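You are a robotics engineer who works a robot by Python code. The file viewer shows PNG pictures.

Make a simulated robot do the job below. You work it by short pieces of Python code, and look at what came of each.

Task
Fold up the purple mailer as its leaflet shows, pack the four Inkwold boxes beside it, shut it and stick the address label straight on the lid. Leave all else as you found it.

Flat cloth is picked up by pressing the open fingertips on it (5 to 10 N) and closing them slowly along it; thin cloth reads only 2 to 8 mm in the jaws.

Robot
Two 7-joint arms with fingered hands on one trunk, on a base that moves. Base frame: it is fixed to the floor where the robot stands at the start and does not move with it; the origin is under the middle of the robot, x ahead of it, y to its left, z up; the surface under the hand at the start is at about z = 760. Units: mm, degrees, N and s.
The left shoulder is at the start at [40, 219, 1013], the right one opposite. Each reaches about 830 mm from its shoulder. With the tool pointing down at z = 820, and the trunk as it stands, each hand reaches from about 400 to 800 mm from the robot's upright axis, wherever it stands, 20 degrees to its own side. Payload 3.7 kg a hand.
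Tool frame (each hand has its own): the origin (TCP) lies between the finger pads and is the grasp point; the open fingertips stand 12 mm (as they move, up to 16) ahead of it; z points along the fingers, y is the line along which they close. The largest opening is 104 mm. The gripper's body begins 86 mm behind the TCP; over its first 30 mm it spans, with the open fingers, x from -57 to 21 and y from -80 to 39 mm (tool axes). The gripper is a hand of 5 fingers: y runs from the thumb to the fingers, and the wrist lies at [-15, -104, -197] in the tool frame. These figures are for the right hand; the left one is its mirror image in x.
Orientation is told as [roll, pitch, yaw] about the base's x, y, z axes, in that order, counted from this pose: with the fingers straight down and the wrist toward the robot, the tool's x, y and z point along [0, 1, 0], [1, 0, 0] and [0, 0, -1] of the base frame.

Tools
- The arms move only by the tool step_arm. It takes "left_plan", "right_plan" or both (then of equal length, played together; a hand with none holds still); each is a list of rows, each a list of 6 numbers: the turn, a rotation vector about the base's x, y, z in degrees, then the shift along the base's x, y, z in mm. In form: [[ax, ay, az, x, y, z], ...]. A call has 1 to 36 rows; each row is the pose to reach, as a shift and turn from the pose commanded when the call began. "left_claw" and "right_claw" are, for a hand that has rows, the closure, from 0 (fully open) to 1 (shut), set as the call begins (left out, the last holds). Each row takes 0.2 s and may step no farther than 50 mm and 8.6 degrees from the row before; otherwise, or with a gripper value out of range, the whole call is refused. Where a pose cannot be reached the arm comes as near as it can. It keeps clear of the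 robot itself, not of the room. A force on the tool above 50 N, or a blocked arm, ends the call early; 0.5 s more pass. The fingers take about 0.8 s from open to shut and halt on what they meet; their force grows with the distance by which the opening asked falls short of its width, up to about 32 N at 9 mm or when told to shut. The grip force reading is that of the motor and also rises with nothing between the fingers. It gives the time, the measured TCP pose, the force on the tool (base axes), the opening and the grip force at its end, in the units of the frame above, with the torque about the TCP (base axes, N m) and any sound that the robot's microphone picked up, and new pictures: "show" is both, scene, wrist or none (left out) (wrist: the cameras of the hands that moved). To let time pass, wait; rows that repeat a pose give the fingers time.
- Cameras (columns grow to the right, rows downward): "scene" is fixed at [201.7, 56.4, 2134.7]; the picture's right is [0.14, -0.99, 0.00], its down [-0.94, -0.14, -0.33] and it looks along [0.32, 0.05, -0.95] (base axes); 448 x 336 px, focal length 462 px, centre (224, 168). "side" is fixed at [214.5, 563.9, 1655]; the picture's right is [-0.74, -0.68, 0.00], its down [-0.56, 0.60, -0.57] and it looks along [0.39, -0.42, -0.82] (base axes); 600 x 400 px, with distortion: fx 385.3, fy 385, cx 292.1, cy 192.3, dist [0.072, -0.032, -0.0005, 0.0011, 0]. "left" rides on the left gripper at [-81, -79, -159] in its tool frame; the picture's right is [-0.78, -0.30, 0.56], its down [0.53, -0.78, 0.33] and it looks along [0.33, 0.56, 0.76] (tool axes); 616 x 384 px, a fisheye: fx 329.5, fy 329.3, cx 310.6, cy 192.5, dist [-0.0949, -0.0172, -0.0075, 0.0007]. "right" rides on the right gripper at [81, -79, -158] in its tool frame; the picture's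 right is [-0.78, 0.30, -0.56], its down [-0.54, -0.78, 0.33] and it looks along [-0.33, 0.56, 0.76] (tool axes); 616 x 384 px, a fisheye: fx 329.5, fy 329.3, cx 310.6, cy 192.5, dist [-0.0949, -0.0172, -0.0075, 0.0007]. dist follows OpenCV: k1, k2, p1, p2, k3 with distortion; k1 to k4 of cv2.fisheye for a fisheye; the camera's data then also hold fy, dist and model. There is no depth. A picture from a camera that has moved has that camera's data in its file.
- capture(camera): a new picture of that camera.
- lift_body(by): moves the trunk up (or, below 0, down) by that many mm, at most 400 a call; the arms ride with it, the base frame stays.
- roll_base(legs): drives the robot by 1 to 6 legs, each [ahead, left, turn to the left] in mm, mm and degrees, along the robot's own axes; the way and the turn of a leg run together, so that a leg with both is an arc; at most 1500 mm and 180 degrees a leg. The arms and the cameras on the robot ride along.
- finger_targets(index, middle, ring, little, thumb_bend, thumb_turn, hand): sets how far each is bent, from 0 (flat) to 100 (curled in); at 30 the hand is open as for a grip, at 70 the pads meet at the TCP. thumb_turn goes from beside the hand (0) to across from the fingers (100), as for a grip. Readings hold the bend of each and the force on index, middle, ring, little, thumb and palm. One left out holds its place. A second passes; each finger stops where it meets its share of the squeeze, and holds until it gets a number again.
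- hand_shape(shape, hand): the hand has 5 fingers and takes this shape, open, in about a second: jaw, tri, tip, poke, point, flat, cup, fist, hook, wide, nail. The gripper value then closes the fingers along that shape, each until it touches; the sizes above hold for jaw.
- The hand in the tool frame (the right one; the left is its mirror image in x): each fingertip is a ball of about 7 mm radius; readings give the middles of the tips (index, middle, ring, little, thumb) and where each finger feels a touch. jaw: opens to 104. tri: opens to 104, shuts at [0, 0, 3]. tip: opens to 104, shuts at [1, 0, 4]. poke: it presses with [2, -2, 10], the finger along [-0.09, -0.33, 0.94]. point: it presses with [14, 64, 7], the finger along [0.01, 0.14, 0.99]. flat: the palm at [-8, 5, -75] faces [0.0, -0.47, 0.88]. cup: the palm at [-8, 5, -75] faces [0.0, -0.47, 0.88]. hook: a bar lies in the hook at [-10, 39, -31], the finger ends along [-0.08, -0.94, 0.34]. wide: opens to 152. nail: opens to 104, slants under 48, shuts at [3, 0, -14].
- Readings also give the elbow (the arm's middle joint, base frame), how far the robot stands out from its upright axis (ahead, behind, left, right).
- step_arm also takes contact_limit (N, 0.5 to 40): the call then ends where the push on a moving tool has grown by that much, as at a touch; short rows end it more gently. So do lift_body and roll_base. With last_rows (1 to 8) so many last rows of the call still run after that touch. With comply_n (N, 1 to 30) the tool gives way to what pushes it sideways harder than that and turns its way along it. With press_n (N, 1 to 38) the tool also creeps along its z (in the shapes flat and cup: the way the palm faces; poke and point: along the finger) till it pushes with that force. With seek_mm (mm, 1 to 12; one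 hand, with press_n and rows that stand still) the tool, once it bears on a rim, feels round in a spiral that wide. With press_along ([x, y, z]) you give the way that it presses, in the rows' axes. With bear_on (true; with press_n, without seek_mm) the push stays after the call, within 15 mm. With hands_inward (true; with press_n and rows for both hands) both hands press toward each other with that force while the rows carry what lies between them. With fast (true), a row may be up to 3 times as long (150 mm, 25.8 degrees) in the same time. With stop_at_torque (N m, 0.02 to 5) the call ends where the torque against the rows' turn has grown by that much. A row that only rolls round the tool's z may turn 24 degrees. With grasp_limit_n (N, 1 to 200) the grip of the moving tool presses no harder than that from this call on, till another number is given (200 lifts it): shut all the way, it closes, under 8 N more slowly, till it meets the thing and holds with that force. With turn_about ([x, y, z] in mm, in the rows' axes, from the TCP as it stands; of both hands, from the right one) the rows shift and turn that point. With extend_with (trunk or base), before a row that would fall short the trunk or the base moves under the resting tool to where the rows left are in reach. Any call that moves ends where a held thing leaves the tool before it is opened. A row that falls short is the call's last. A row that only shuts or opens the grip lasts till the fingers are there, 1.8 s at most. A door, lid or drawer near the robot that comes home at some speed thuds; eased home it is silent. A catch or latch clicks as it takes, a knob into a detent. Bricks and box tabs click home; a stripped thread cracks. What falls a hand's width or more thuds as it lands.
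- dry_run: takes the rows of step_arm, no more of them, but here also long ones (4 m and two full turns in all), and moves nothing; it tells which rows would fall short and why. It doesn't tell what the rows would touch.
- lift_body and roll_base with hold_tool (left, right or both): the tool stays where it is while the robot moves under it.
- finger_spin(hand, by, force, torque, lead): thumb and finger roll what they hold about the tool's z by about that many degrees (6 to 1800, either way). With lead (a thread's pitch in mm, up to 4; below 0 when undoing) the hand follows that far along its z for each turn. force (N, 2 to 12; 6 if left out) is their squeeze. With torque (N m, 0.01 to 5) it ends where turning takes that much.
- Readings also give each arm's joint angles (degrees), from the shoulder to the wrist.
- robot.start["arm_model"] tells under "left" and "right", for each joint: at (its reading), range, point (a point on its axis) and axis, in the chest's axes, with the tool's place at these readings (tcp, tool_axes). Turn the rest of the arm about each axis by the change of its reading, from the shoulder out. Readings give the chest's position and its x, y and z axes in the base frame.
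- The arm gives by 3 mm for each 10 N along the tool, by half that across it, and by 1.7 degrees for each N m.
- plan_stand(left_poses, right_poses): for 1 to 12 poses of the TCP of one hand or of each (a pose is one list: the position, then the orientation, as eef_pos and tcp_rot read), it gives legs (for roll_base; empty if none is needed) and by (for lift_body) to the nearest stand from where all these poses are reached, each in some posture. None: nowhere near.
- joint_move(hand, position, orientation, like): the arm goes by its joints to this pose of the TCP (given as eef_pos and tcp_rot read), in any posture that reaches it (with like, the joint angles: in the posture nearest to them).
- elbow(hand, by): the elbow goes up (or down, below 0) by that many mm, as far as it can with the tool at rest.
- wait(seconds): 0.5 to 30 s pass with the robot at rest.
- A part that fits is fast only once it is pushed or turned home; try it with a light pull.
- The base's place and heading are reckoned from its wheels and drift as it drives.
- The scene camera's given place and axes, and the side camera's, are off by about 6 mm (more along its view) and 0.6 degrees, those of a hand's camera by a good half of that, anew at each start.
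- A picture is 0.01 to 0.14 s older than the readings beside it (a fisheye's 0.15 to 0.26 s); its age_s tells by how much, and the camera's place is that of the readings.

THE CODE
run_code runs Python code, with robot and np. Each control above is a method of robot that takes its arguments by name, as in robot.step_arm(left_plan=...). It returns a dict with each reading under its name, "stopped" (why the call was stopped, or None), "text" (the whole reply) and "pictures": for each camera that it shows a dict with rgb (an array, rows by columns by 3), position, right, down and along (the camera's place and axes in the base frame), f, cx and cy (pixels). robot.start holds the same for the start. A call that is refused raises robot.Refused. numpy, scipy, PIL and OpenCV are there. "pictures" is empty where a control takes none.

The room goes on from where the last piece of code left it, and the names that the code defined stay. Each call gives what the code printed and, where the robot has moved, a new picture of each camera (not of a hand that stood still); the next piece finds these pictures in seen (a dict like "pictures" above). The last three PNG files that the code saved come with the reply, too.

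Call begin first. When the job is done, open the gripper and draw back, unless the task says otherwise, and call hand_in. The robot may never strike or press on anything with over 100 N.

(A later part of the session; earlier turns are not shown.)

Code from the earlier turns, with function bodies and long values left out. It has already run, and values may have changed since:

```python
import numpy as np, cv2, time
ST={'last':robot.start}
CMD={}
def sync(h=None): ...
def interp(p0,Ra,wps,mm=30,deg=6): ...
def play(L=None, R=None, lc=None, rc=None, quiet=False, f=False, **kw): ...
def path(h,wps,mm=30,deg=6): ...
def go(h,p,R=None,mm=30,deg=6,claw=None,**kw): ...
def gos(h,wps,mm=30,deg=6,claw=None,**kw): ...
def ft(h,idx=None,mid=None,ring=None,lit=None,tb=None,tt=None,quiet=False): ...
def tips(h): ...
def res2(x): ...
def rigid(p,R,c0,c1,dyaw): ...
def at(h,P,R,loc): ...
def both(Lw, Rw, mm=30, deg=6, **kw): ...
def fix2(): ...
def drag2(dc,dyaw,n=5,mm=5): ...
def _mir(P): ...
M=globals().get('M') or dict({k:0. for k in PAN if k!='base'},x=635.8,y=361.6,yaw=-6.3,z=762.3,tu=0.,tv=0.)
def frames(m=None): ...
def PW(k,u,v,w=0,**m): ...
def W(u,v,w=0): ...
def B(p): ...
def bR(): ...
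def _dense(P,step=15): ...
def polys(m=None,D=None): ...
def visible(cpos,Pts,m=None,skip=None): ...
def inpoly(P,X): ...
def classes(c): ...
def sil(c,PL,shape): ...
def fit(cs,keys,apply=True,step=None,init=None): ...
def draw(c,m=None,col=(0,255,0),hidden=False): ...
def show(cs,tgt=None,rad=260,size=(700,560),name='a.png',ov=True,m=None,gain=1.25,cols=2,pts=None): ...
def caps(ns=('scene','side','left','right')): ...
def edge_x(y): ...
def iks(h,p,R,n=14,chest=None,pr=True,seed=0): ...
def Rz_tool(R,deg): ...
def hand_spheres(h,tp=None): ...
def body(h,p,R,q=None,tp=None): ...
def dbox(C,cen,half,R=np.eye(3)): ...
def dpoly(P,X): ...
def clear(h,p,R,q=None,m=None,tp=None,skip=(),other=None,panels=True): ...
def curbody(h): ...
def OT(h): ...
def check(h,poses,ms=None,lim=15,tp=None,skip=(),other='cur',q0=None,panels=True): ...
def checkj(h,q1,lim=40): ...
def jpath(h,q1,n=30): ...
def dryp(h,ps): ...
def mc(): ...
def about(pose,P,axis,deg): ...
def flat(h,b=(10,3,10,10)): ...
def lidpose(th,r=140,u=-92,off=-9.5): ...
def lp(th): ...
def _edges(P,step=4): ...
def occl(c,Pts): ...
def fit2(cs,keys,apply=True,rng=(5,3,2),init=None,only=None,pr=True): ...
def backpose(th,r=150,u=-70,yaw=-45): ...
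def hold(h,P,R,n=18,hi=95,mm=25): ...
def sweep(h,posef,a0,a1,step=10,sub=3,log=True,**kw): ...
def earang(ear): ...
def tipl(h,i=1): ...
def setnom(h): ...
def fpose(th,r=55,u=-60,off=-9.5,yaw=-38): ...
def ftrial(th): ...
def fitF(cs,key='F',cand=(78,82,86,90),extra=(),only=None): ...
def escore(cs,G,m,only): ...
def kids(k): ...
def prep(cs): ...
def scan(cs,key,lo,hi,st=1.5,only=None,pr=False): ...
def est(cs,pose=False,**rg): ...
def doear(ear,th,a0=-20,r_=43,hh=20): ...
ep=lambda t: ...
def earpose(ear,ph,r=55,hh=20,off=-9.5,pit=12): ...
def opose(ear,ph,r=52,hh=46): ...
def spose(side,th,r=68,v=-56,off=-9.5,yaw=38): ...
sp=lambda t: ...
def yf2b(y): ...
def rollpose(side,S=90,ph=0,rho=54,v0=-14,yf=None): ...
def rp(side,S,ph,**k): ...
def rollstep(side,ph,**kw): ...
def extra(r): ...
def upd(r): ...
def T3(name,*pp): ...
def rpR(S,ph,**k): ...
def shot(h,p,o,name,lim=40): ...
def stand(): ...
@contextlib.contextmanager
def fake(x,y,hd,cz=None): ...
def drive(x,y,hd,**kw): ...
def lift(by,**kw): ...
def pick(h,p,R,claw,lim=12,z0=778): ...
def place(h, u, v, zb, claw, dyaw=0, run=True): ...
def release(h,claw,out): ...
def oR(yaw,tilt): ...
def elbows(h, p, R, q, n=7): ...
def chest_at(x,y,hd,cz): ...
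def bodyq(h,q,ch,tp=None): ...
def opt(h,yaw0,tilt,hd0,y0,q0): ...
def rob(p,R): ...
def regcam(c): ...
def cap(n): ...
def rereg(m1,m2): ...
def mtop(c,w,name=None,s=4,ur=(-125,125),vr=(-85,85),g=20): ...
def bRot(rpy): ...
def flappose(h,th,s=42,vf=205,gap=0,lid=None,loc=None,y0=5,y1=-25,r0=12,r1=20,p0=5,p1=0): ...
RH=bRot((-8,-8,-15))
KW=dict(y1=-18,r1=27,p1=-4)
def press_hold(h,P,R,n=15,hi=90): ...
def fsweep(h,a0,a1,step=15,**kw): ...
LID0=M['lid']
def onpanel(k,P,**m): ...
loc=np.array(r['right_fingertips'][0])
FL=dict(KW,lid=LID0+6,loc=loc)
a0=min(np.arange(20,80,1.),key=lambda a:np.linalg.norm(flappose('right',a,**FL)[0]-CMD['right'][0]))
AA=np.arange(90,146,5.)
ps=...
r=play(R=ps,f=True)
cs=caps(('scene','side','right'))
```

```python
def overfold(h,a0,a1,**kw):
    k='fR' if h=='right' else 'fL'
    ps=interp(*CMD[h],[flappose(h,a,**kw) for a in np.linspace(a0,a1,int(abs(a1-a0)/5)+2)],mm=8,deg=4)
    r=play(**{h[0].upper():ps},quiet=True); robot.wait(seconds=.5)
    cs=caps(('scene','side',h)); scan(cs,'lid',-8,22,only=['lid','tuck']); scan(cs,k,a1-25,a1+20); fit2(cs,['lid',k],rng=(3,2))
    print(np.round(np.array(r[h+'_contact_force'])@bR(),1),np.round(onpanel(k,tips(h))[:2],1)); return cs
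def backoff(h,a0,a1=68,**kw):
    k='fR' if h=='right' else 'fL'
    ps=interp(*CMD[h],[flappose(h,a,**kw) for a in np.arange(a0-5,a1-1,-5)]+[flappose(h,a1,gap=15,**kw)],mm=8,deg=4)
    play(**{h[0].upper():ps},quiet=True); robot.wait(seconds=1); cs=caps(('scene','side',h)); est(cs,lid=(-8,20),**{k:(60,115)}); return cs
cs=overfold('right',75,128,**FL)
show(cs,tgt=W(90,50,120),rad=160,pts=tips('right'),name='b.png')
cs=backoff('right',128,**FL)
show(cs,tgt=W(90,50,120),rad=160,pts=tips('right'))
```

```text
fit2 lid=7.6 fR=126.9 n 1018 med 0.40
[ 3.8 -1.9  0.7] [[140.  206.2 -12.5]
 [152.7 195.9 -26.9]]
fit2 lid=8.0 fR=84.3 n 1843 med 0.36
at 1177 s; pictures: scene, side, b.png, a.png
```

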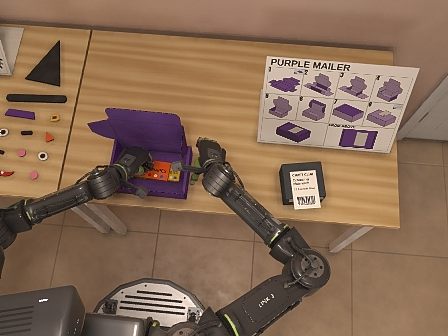

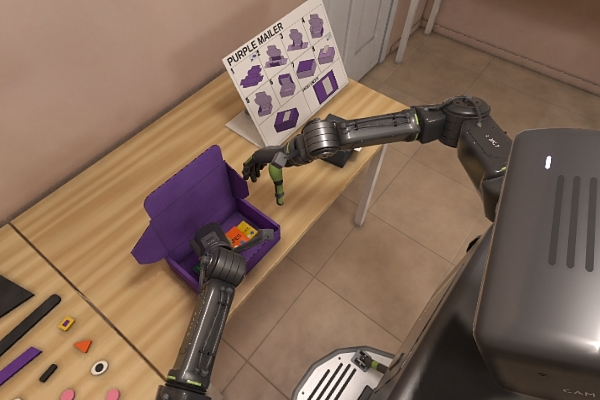

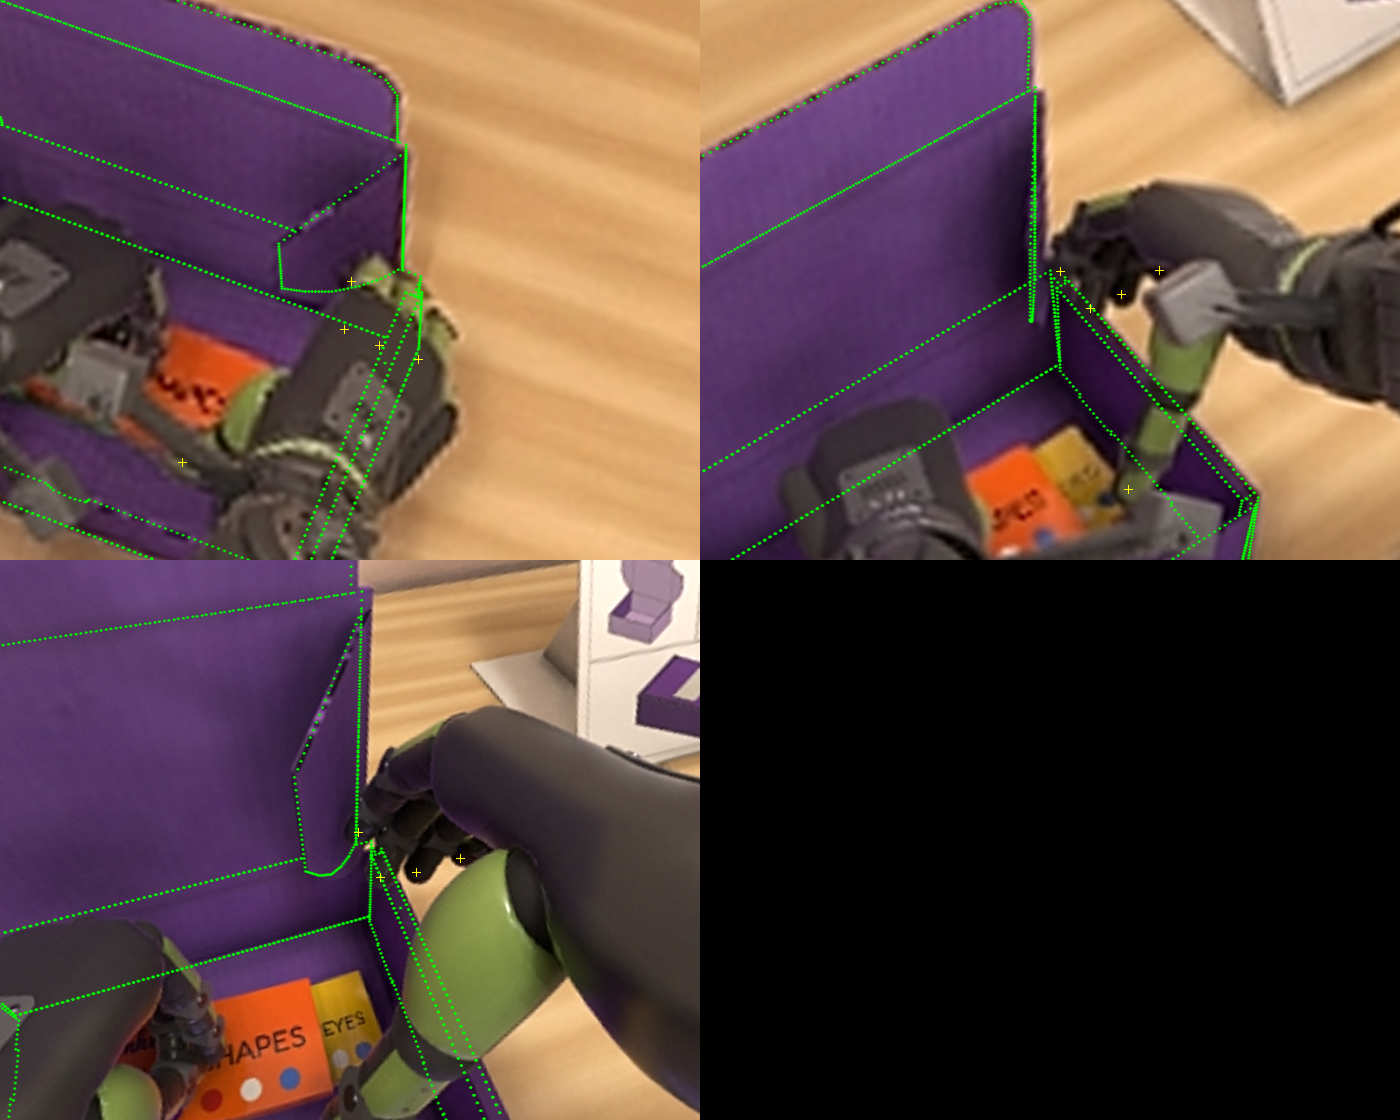

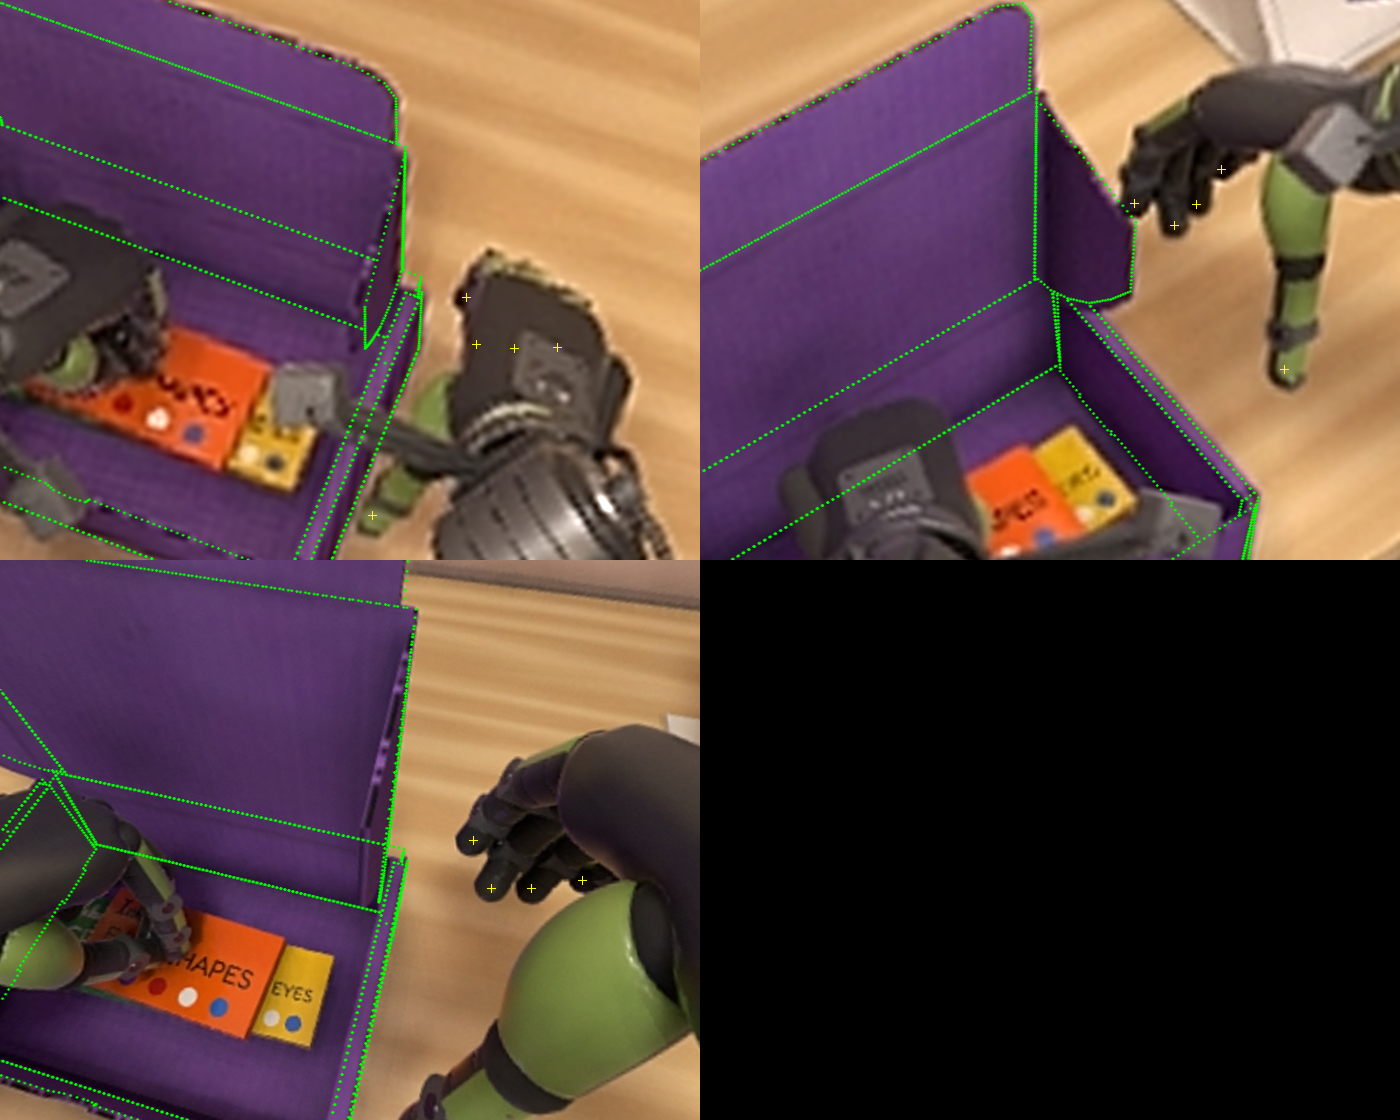

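```python
cs=overfold('right',85,134,**FL)
cs=backoff('right',134,**FL)
cs=caps(); fit2(cs,['x','y','yaw','B','lid','fR','fL','tuck'],rng=(5,3,2))
show(cs,tgt=W(90,50,120),rad=160,pts=tips('right'))
```

```text
fit2 lid=5.4 fR=134.7 n 982 med 0.35
[ 3.1 -1.4  0.4] [[137.6 204.9 -12.5]
 [149.4 195.4 -26.5]]
fit2 lid=7.5 fR=82.6 n 1829 med 0.35
fit2 x=617.1 y=336.0 yaw=0.5 B=78.8 lid=15.1(?2) fR=82.6 fL=16.6(?2) tuck=-3.3(?2) n 2270 med 0.38
at 1185 s; pictures: scene, side, a.png
```

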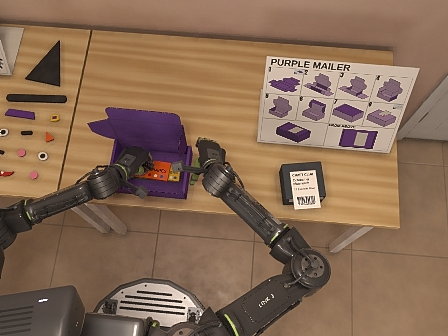

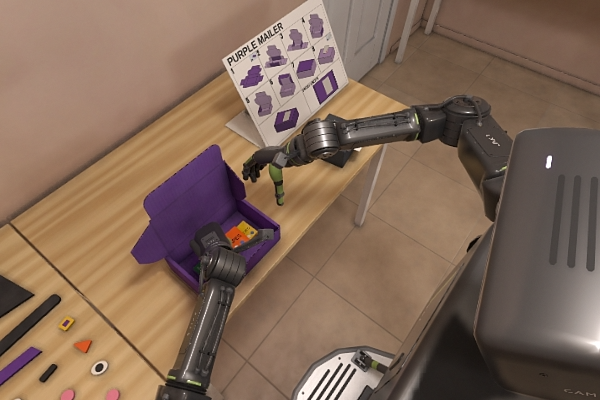

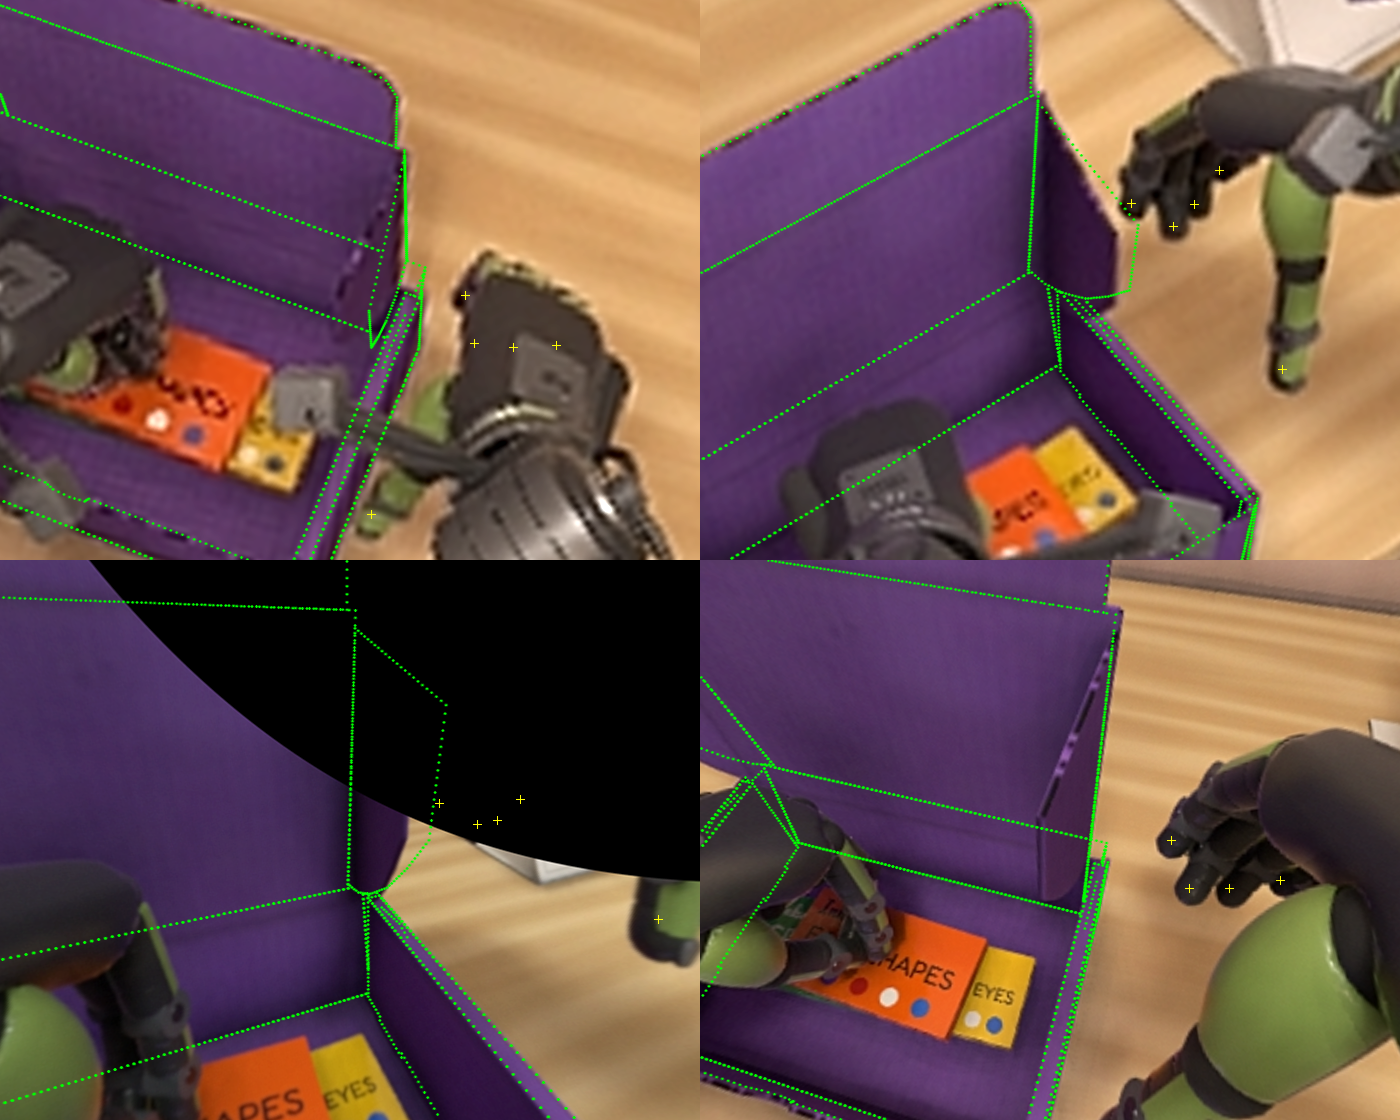

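```python
M.update(B=89.,lid=1.,fR=96.,tuck=1.,fL=11.)
fit2(cs,['x','y','yaw','lid','fR','fL','tuck'],rng=(3,2))
show([cs[1],cs[3]],tgt=W(70,50,130),rad=150,size=(800,800),gain=1.8,name='a.png')
show([cs[1],cs[3]],tgt=W(70,50,130),rad=150,size=(800,800),gain=1.8,name='b.png',ov=False)
```

```text
fit2 x=617.1 y=335.9 yaw=0.4 lid=0.2 fR=96.7 fL=11.4 tuck=1.4 n 2262 med 0.34
at 1185 s; pictures: a.png, b.png
```

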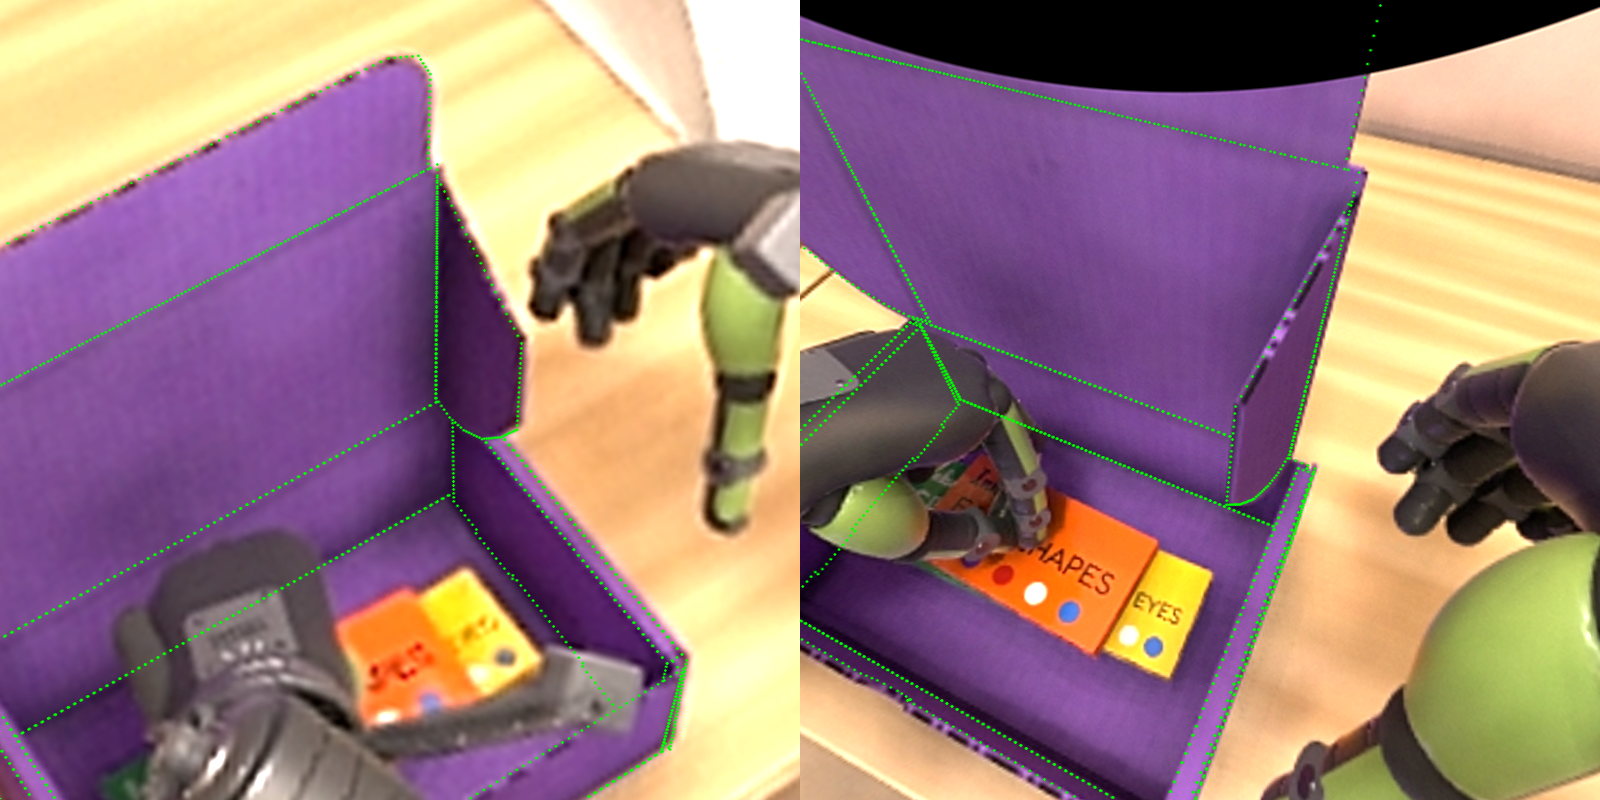

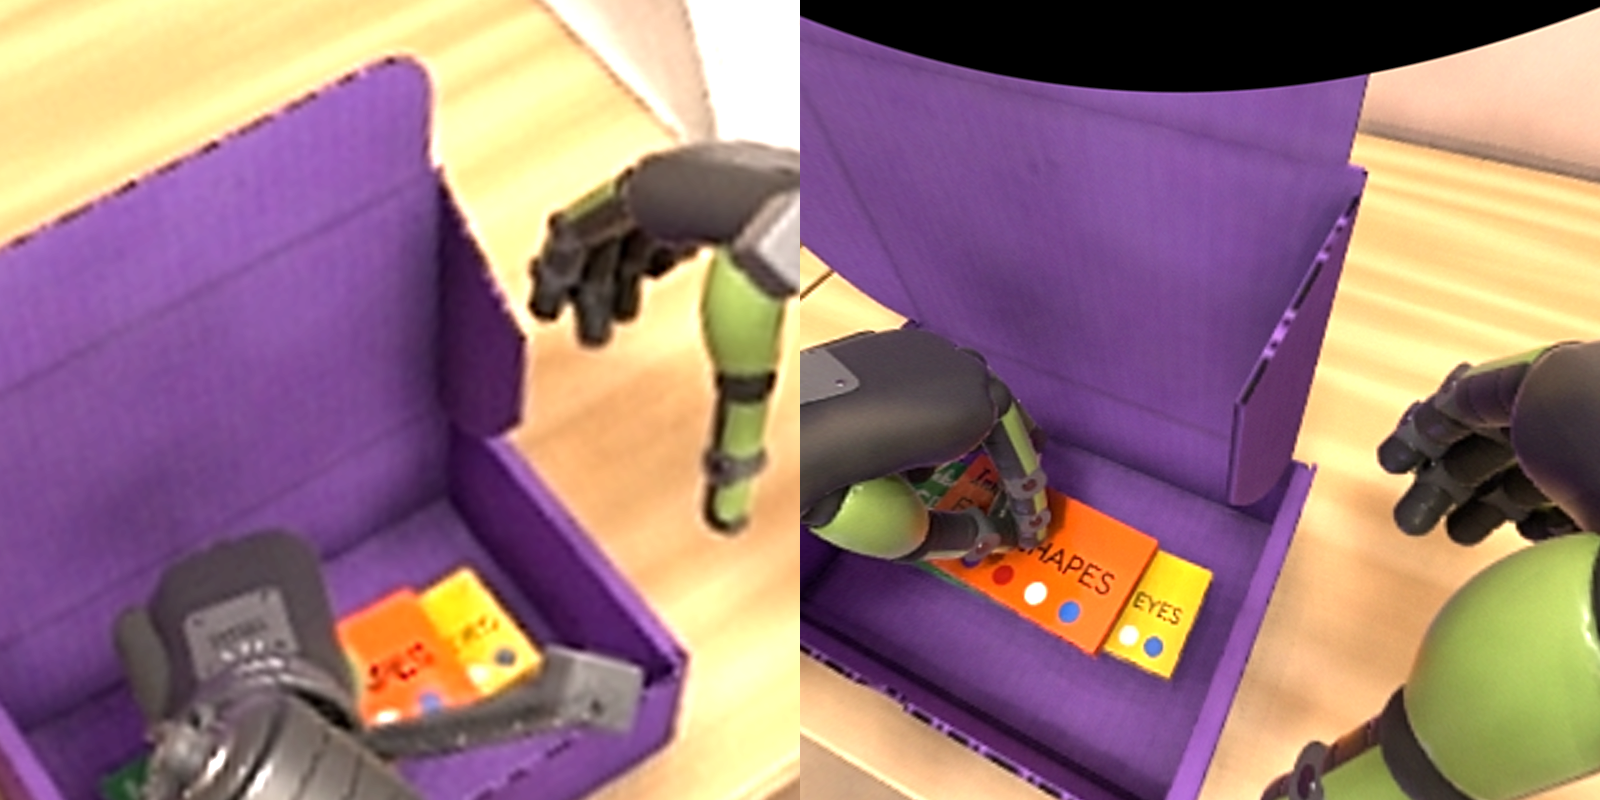

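```python
p,R=CMD['right']; sync('left')
gos('right',[(W(230,-40,190),bRot((10,0,5)))],quiet=True)
pl=path('left',[(CMD['left'][0]+[0,0,15],None)],mm=5); pl+=interp(*pl[-1],[(W(-20,-15,140),RH),(W(-230,-50,170),bRot((-10,0,-5)))])
check('left',pl,lim=25); play(L=pl)
upd(robot.hand_shape(shape='jaw',hand='left')); upd(robot.hand_shape(shape='tri',hand='right')); sync()
play(R=[CMD['right']]*5,rc=1.0,quiet=True)
for i in range(3): ft('left',58,50,46,42,25,100,quiet=True)
sync(); TPL=np.array(ST['last']['left_fingertips']); print(TPL,ST['last']['left_bend'])
RHr=bRot((8,-8,15)); PHr=W(4,0,48)
ps=path('right',[(W(120,-50,170),RHr),(W(4,-15,150),RHr)]); check('right',ps,lim=30); play(R=ps,quiet=True)
press_hold('right',PHr,RHr,15,hi=60)
FLL=dict(KW,loc=TPL[0],lid=M['lid'])
pre=path('left',[flappose('left',10,s=105,gap=-60,**FLL),flappose('left',10,s=105,gap=18,**FLL),flappose('left',10,gap=15,**FLL)],mm=20)
q=check('left',pre,lim=30)
AA=np.arange(10,136,5.); check('left',[flappose('left',a,**FLL) for a in AA],[dict(fL=a) for a in AA],lim=35,q0=q,skip=[('fL','tip')])
```

```text
left n=14 ikerr 0 (27, 'J4', 12) [ 52.  58. -53. 117.  54. -69.  50.] 
t=1189.7 stop=None
  L p=[563.3 566.7 924.2] rpy=[-10.2   0.5  -4.7] F=[-0.5 -0.1  0.3] w=0.1 g=12.0
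  >> left joints allow a turn about the tool's z of: [200.0, -130.0]
[[ -5.8  32.9   7.1]
 [ 10.5  32.9   3.4]
 [ 27.8  38.4   0. ]
 [ 43.1  45.6 -13.4]
 [  0.4 -64.5  -0.1]] [48.0, 50.0, 46.0, 42.0, 34.0, 97.0]
right n=9 ikerr 0 (22, 'J4', 3) [ 66.  32. -77. 109.  35. -68.  67.] fR:15(f3@6)
right n=4 ikerr 0 (39, 'J4', 0) [ 58.  30. -81.  98.  25. -56.  67.] 
t=1206.2 stop=stopped in row 7 (right hand): the force on the tool changed by as much as was asked; the commanded pose now lies on the row's line, as far along as the tool got
  R p=[618.2 332.7 811.8] rpy=[ 7.9 -7.9 15.2] F=[ 0.5 -0.4  0.5] w=0.5 g=11.9
  >> right joints allow a turn about the tool's z of: [150.0, -40.0]
  >> stopped in row 7 (right hand): the force on the tool changed by as much as was asked; the commanded pose now lies on the row's line, as far along as the tool got
t=1208.0 stop=None
  R p=[620.9 333.2 810. ] rpy=[ 8.  -8.6 15.3] F=[-1.6 -0.2 14.6] w=0.5 g=12.3
    ff=[ 0.  14.4  0.1  0.   0.   0.1] bend=[ 71.  72. 100. 100.  72. 100.] q=[ 56.7  29.1 -80.9  96.1  23.3 -54.6  67.7]
  >> right joints allow a turn about the tool's z of: [150.0, -40.0]
[ 2.8  3.8 47.7]
left n=11 ikerr 0 (31, 'J4', 0) [ 60.  34. -58.  84.  54. -67.  41.] fL:16(tip0@10)
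left n=26 ikerr 0 (35, 'J4', 23) [ 43.  27. -56. 108.  12. -77.  92.] lid:25(f0@25) fL:3(f0@25)
at 1208 s; pictures: scene, right, left, side
```

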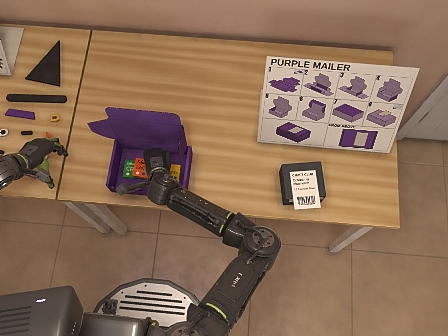

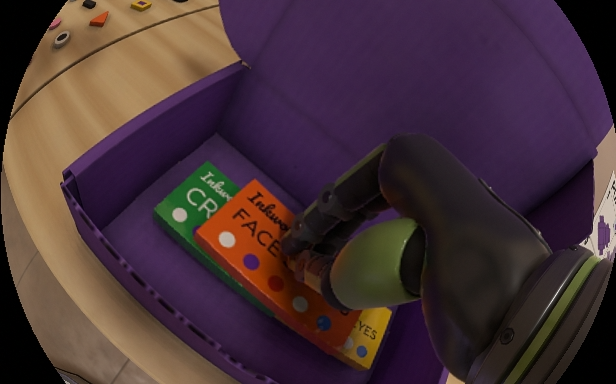

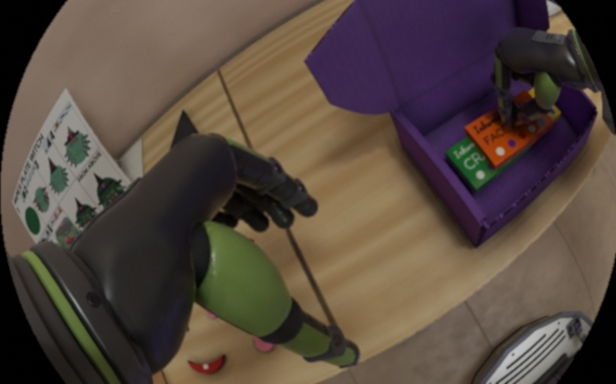

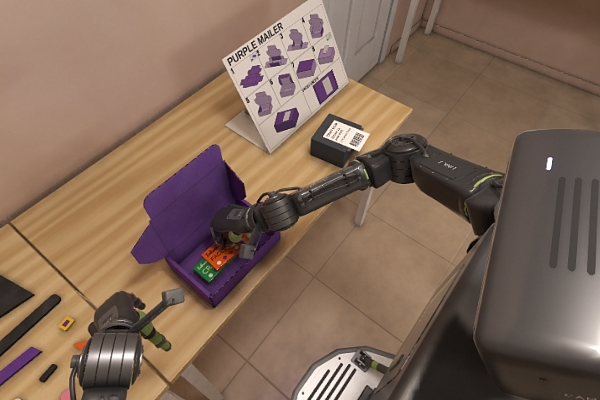

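```python
play(L=pre,quiet=True)
go('left',*flappose('left',10,**FLL),mm=5,quiet=True)
cs=fsweep('left',10,60,step=17,**FLL)
loc=np.array(ST['last']['left_fingertips'][0]); FLL=dict(KW,loc=loc,lid=2.)
a0=min(np.arange(20,80,1.),key=lambda a:np.linalg.norm(flappose('left',a,**FLL)[0]-CMD['left'][0])); print(a0,flappose('left',a0,**FLL)[0]-CMD['left'][0])
cs=fsweep('left',a0,90,**FLL)
print(np.round(onpanel('fL',tips('left')),1))
show(caps(),tgt=W(-80,50,120),rad=200,pts=tips('left'))
```

```text
cmd 27 flap 19.4 lid 3.2 F(uvw) [-0.4  0.7 -0.2] ff [0.9, 0.0, 0.0, 0.0, 0.0, 0.0] tip [-6.6, 36.9, 5.7] hold [-0.5, -0.7, 14.8]
cmd 44 flap 27.4 lid 7.7 F(uvw) [-3.2  2.   0.4] ff [2.3, 0.0, 0.1, 0.0, 0.0, 0.1] tip [-6.8, 38.5, 6.7] hold [-0.3, -0.6, 15.6]
cmd 60 flap 32.4 lid 10.7 F(uvw) [-4.   1.9 -1.3] ff [4.0, 0.1, 0.0, 0.0, 0.0, 0.1] tip [-5.2, 38.4, 6.1] hold [-0.8, -1.5, 15.1]
53.0 [-3.5  3.5 -1.2]
cmd 68 flap 53.9 lid 10.7 F(uvw) [-2.5  2.3 -0.9] ff [3.8, 0.1, 0.0, 0.0, 0.1, 0.0] tip [-5.3, 40.3, 6.6] hold [-1.3, -0.9, 14.9]
cmd 83 flap 75.4 lid 9.2 F(uvw) [-3.2  1.6  0.1] ff [3.1, 0.0, 0.0, 0.0, 0.0, 0.0] tip [-5.3, 38.9, 5.9] hold [-0.9, -1.4, 15.9]
cmd 90 flap 86.4 lid 9.2 F(uvw) [-2.6  2.2 -1.1] ff [3.3, 0.1, 0.0, 0.0, 0.0, 0.1] tip [-5.2, 40.4, 5.5] hold [-0.4, -0.5, 13.8]
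[[-136.4  209.3   -6.8]
 [-147.3  206.2  -20.2]
 [-145.8  202.4  -38.2]
 [-142.   208.4  -58.6]
 [-239.7  223.7    7.3]]
at 1218 s; pictures: scene, left, side, a.png
```

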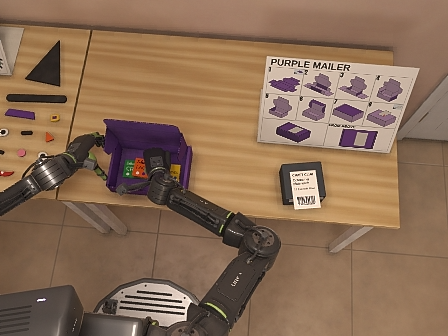

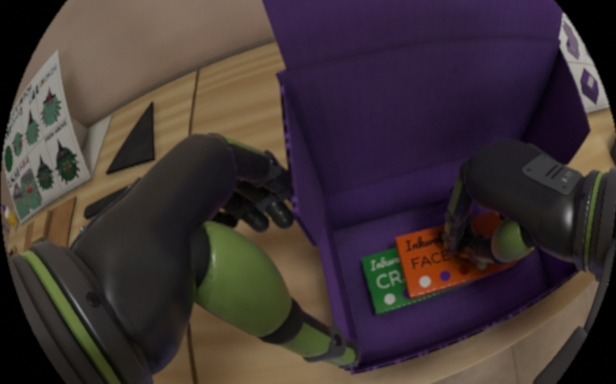

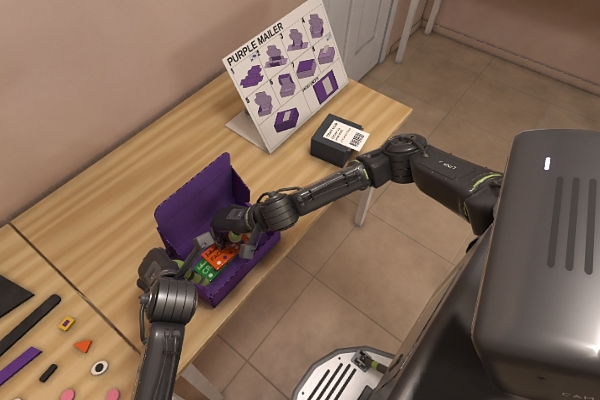

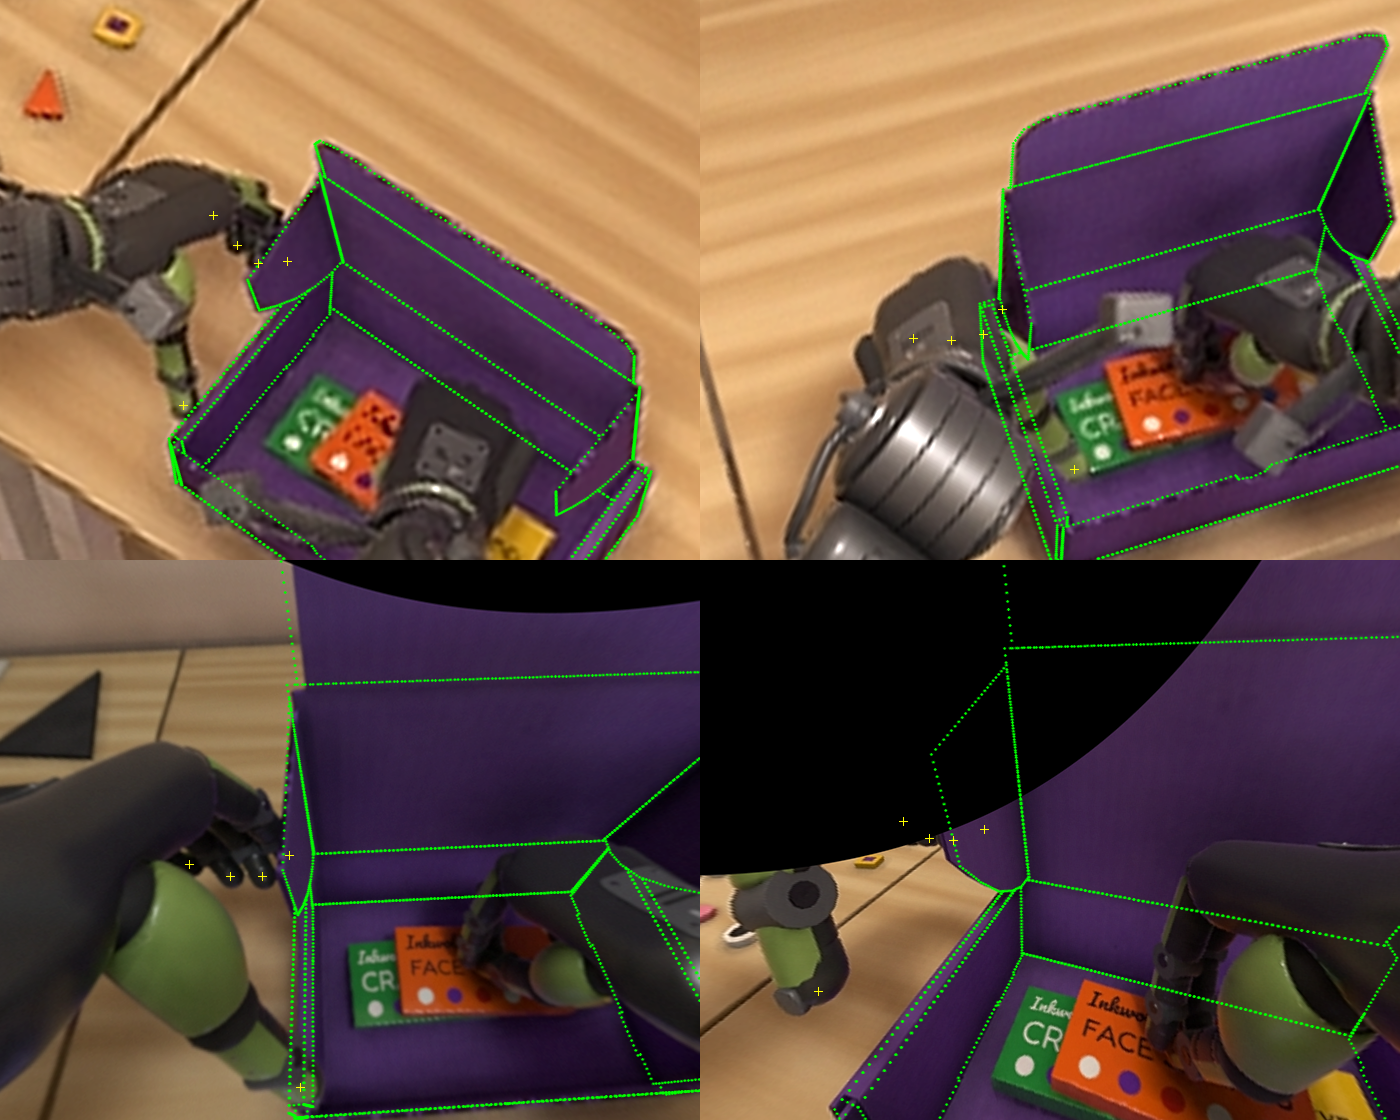

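```python
AA=np.arange(90,136,5.)
check('left',[flappose('left',a,**FLL) for a in AA],[dict(fL=a) for a in AA],lim=40,skip=[('fL','tip')])
cs=fsweep('left',90,120,step=10,**FLL)
print(np.round(onpanel('fL',tips('left')),1))
show(caps(),tgt=W(-80,50,120),rad=160,pts=tips('left'),name='b.png')
cs=backoff('left',120,**FLL)
show(caps(),tgt=W(-80,50,120),rad=160,pts=tips('left'))
```

```text
left n=10 ikerr 0 (33, 'J4', 4) [ 42.  27. -56. 110.  11. -78.  92.] SL:39(tip2@8) tL:38(tip2@9) iL:39(tip2@9) lid:13(f0@9) fL:-3(f0@9) tuck:38(f0@9) other:36(flange@9)
cmd 100 flap 97.4 lid 9.2 F(uvw) [-3.9  1.   0. ] ff [3.2, 0.1, 0.0, 0.1, 0.0, 0.0] tip [-5.1, 39.1, 5.6] hold [0.0, -1.1, 15.8]
cmd 110 flap 109.9 lid 4.7 F(uvw) [-2.4  0.6  1.2] ff [2.5, 0.0, 0.0, 0.1, 0.1, 0.1] tip [-5.5, 38.0, 5.7] hold [-1.3, 0.3, 14.8]
cmd 120 flap 119.4 lid 3.2 F(uvw) [-3.1 -1.   0.6] ff [2.7, 0.1, 0.0, 0.0, 0.0, 0.0] tip [-4.0, 37.0, 6.2] hold [-0.8, -0.2, 15.2]
[[-146.8  205.    -9.6]
 [-147.8  201.   -24.4]
 [-138.9  196.5  -39.9]
 [-128.   201.9  -57.7]
 [-244.9  205.6  -36.7]]
fit2 lid=2.2 fL=79.9 n 1864 med 0.34
at 1225 s; pictures: scene, left, side, b.png, a.png
```

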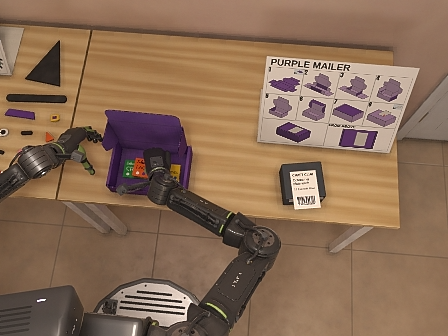

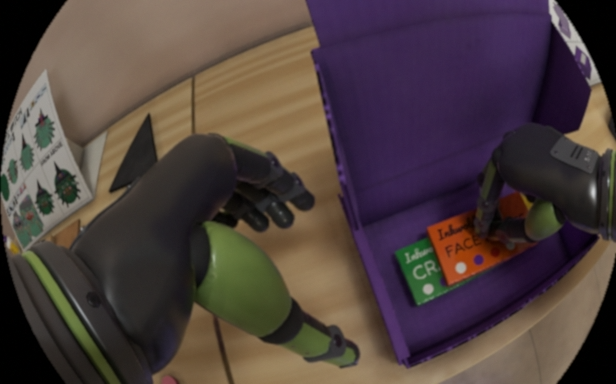

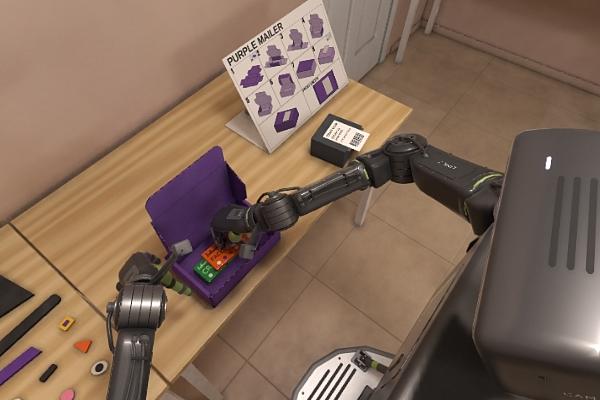

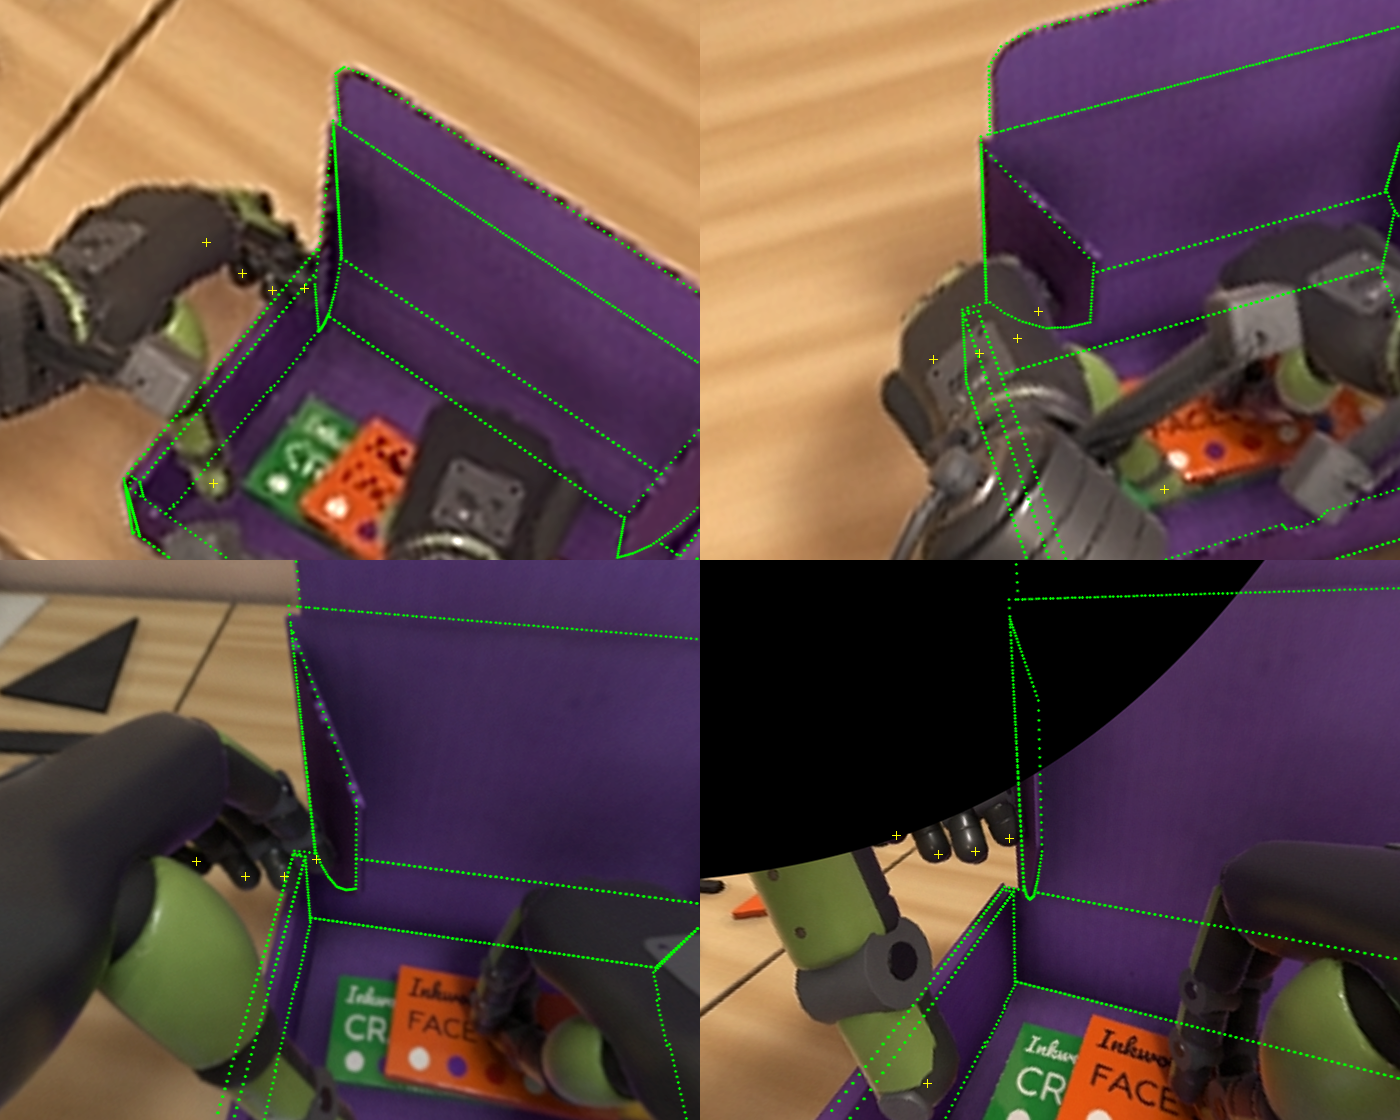

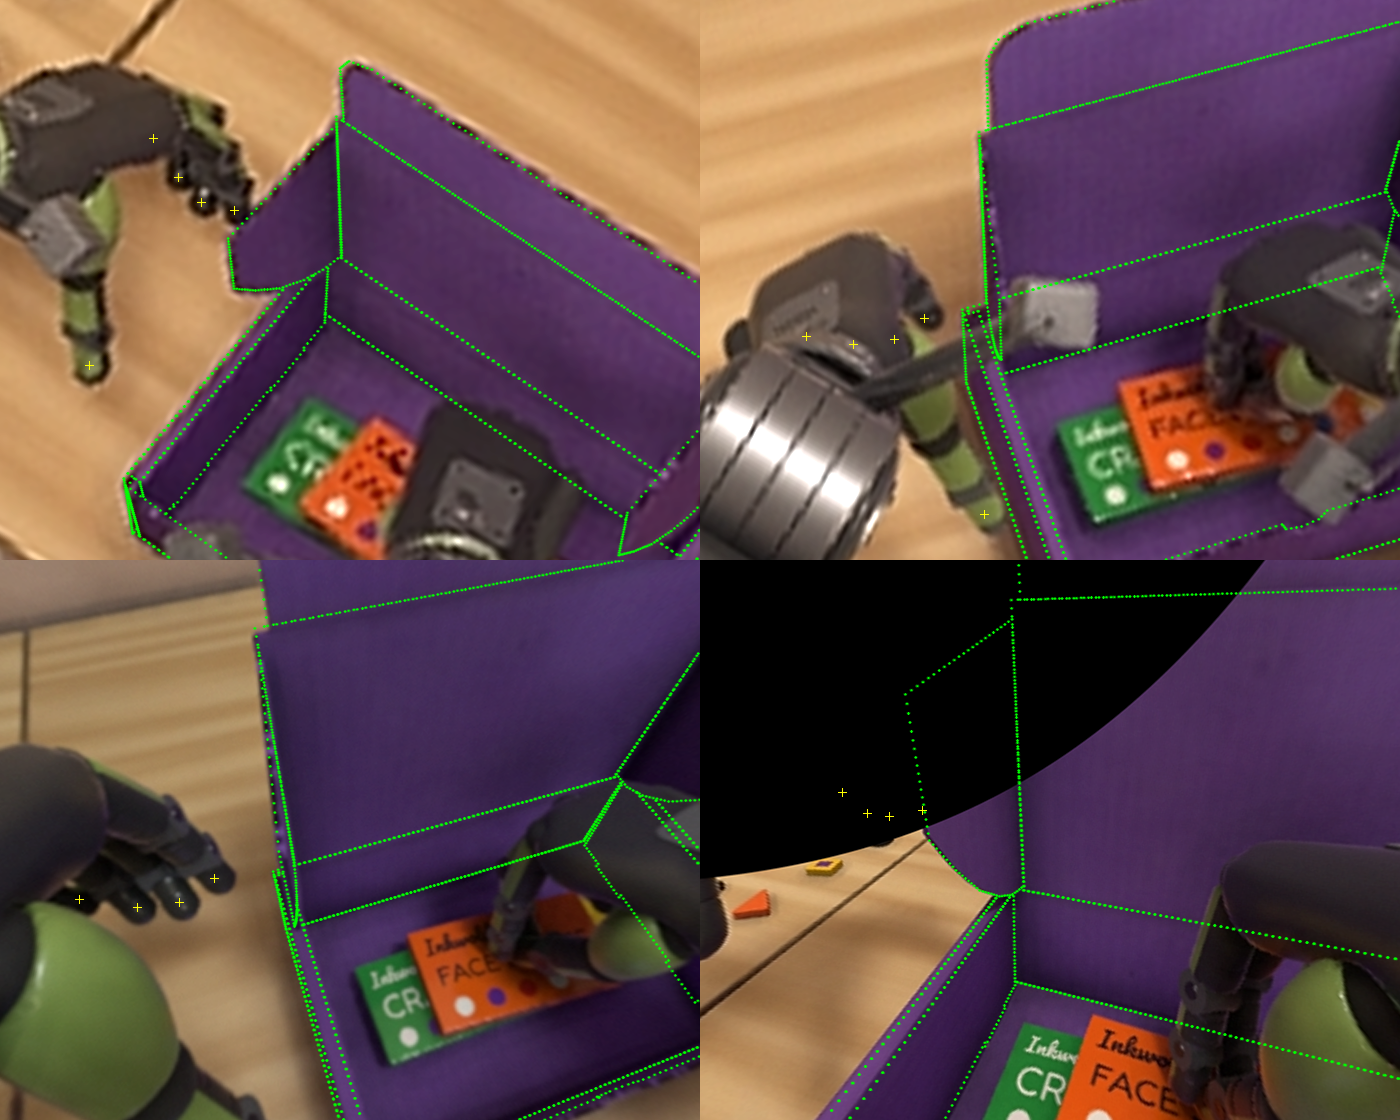

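```python
cs=overfold('left',78,133,**FLL)
cs=backoff('left',133,**FLL)
cs=caps(); est(cs,fL=(75,110),fR=(85,110))
show(cs,tgt=W(-40,50,120),rad=180)
```

```text
fit2 lid=0.5 fL=133.5 n 1186 med 0.23
[-3.2 -1.8  0.8] [[-147.1  204.4  -10.4]
 [-147.3  198.8  -26.2]]
fit2 lid=0.8 fL=93.5 n 1882 med 0.30
fit2 fL=93.4 fR=95.5 n 2281 med 0.37
at 1233 s; pictures: scene, side, a.png
```

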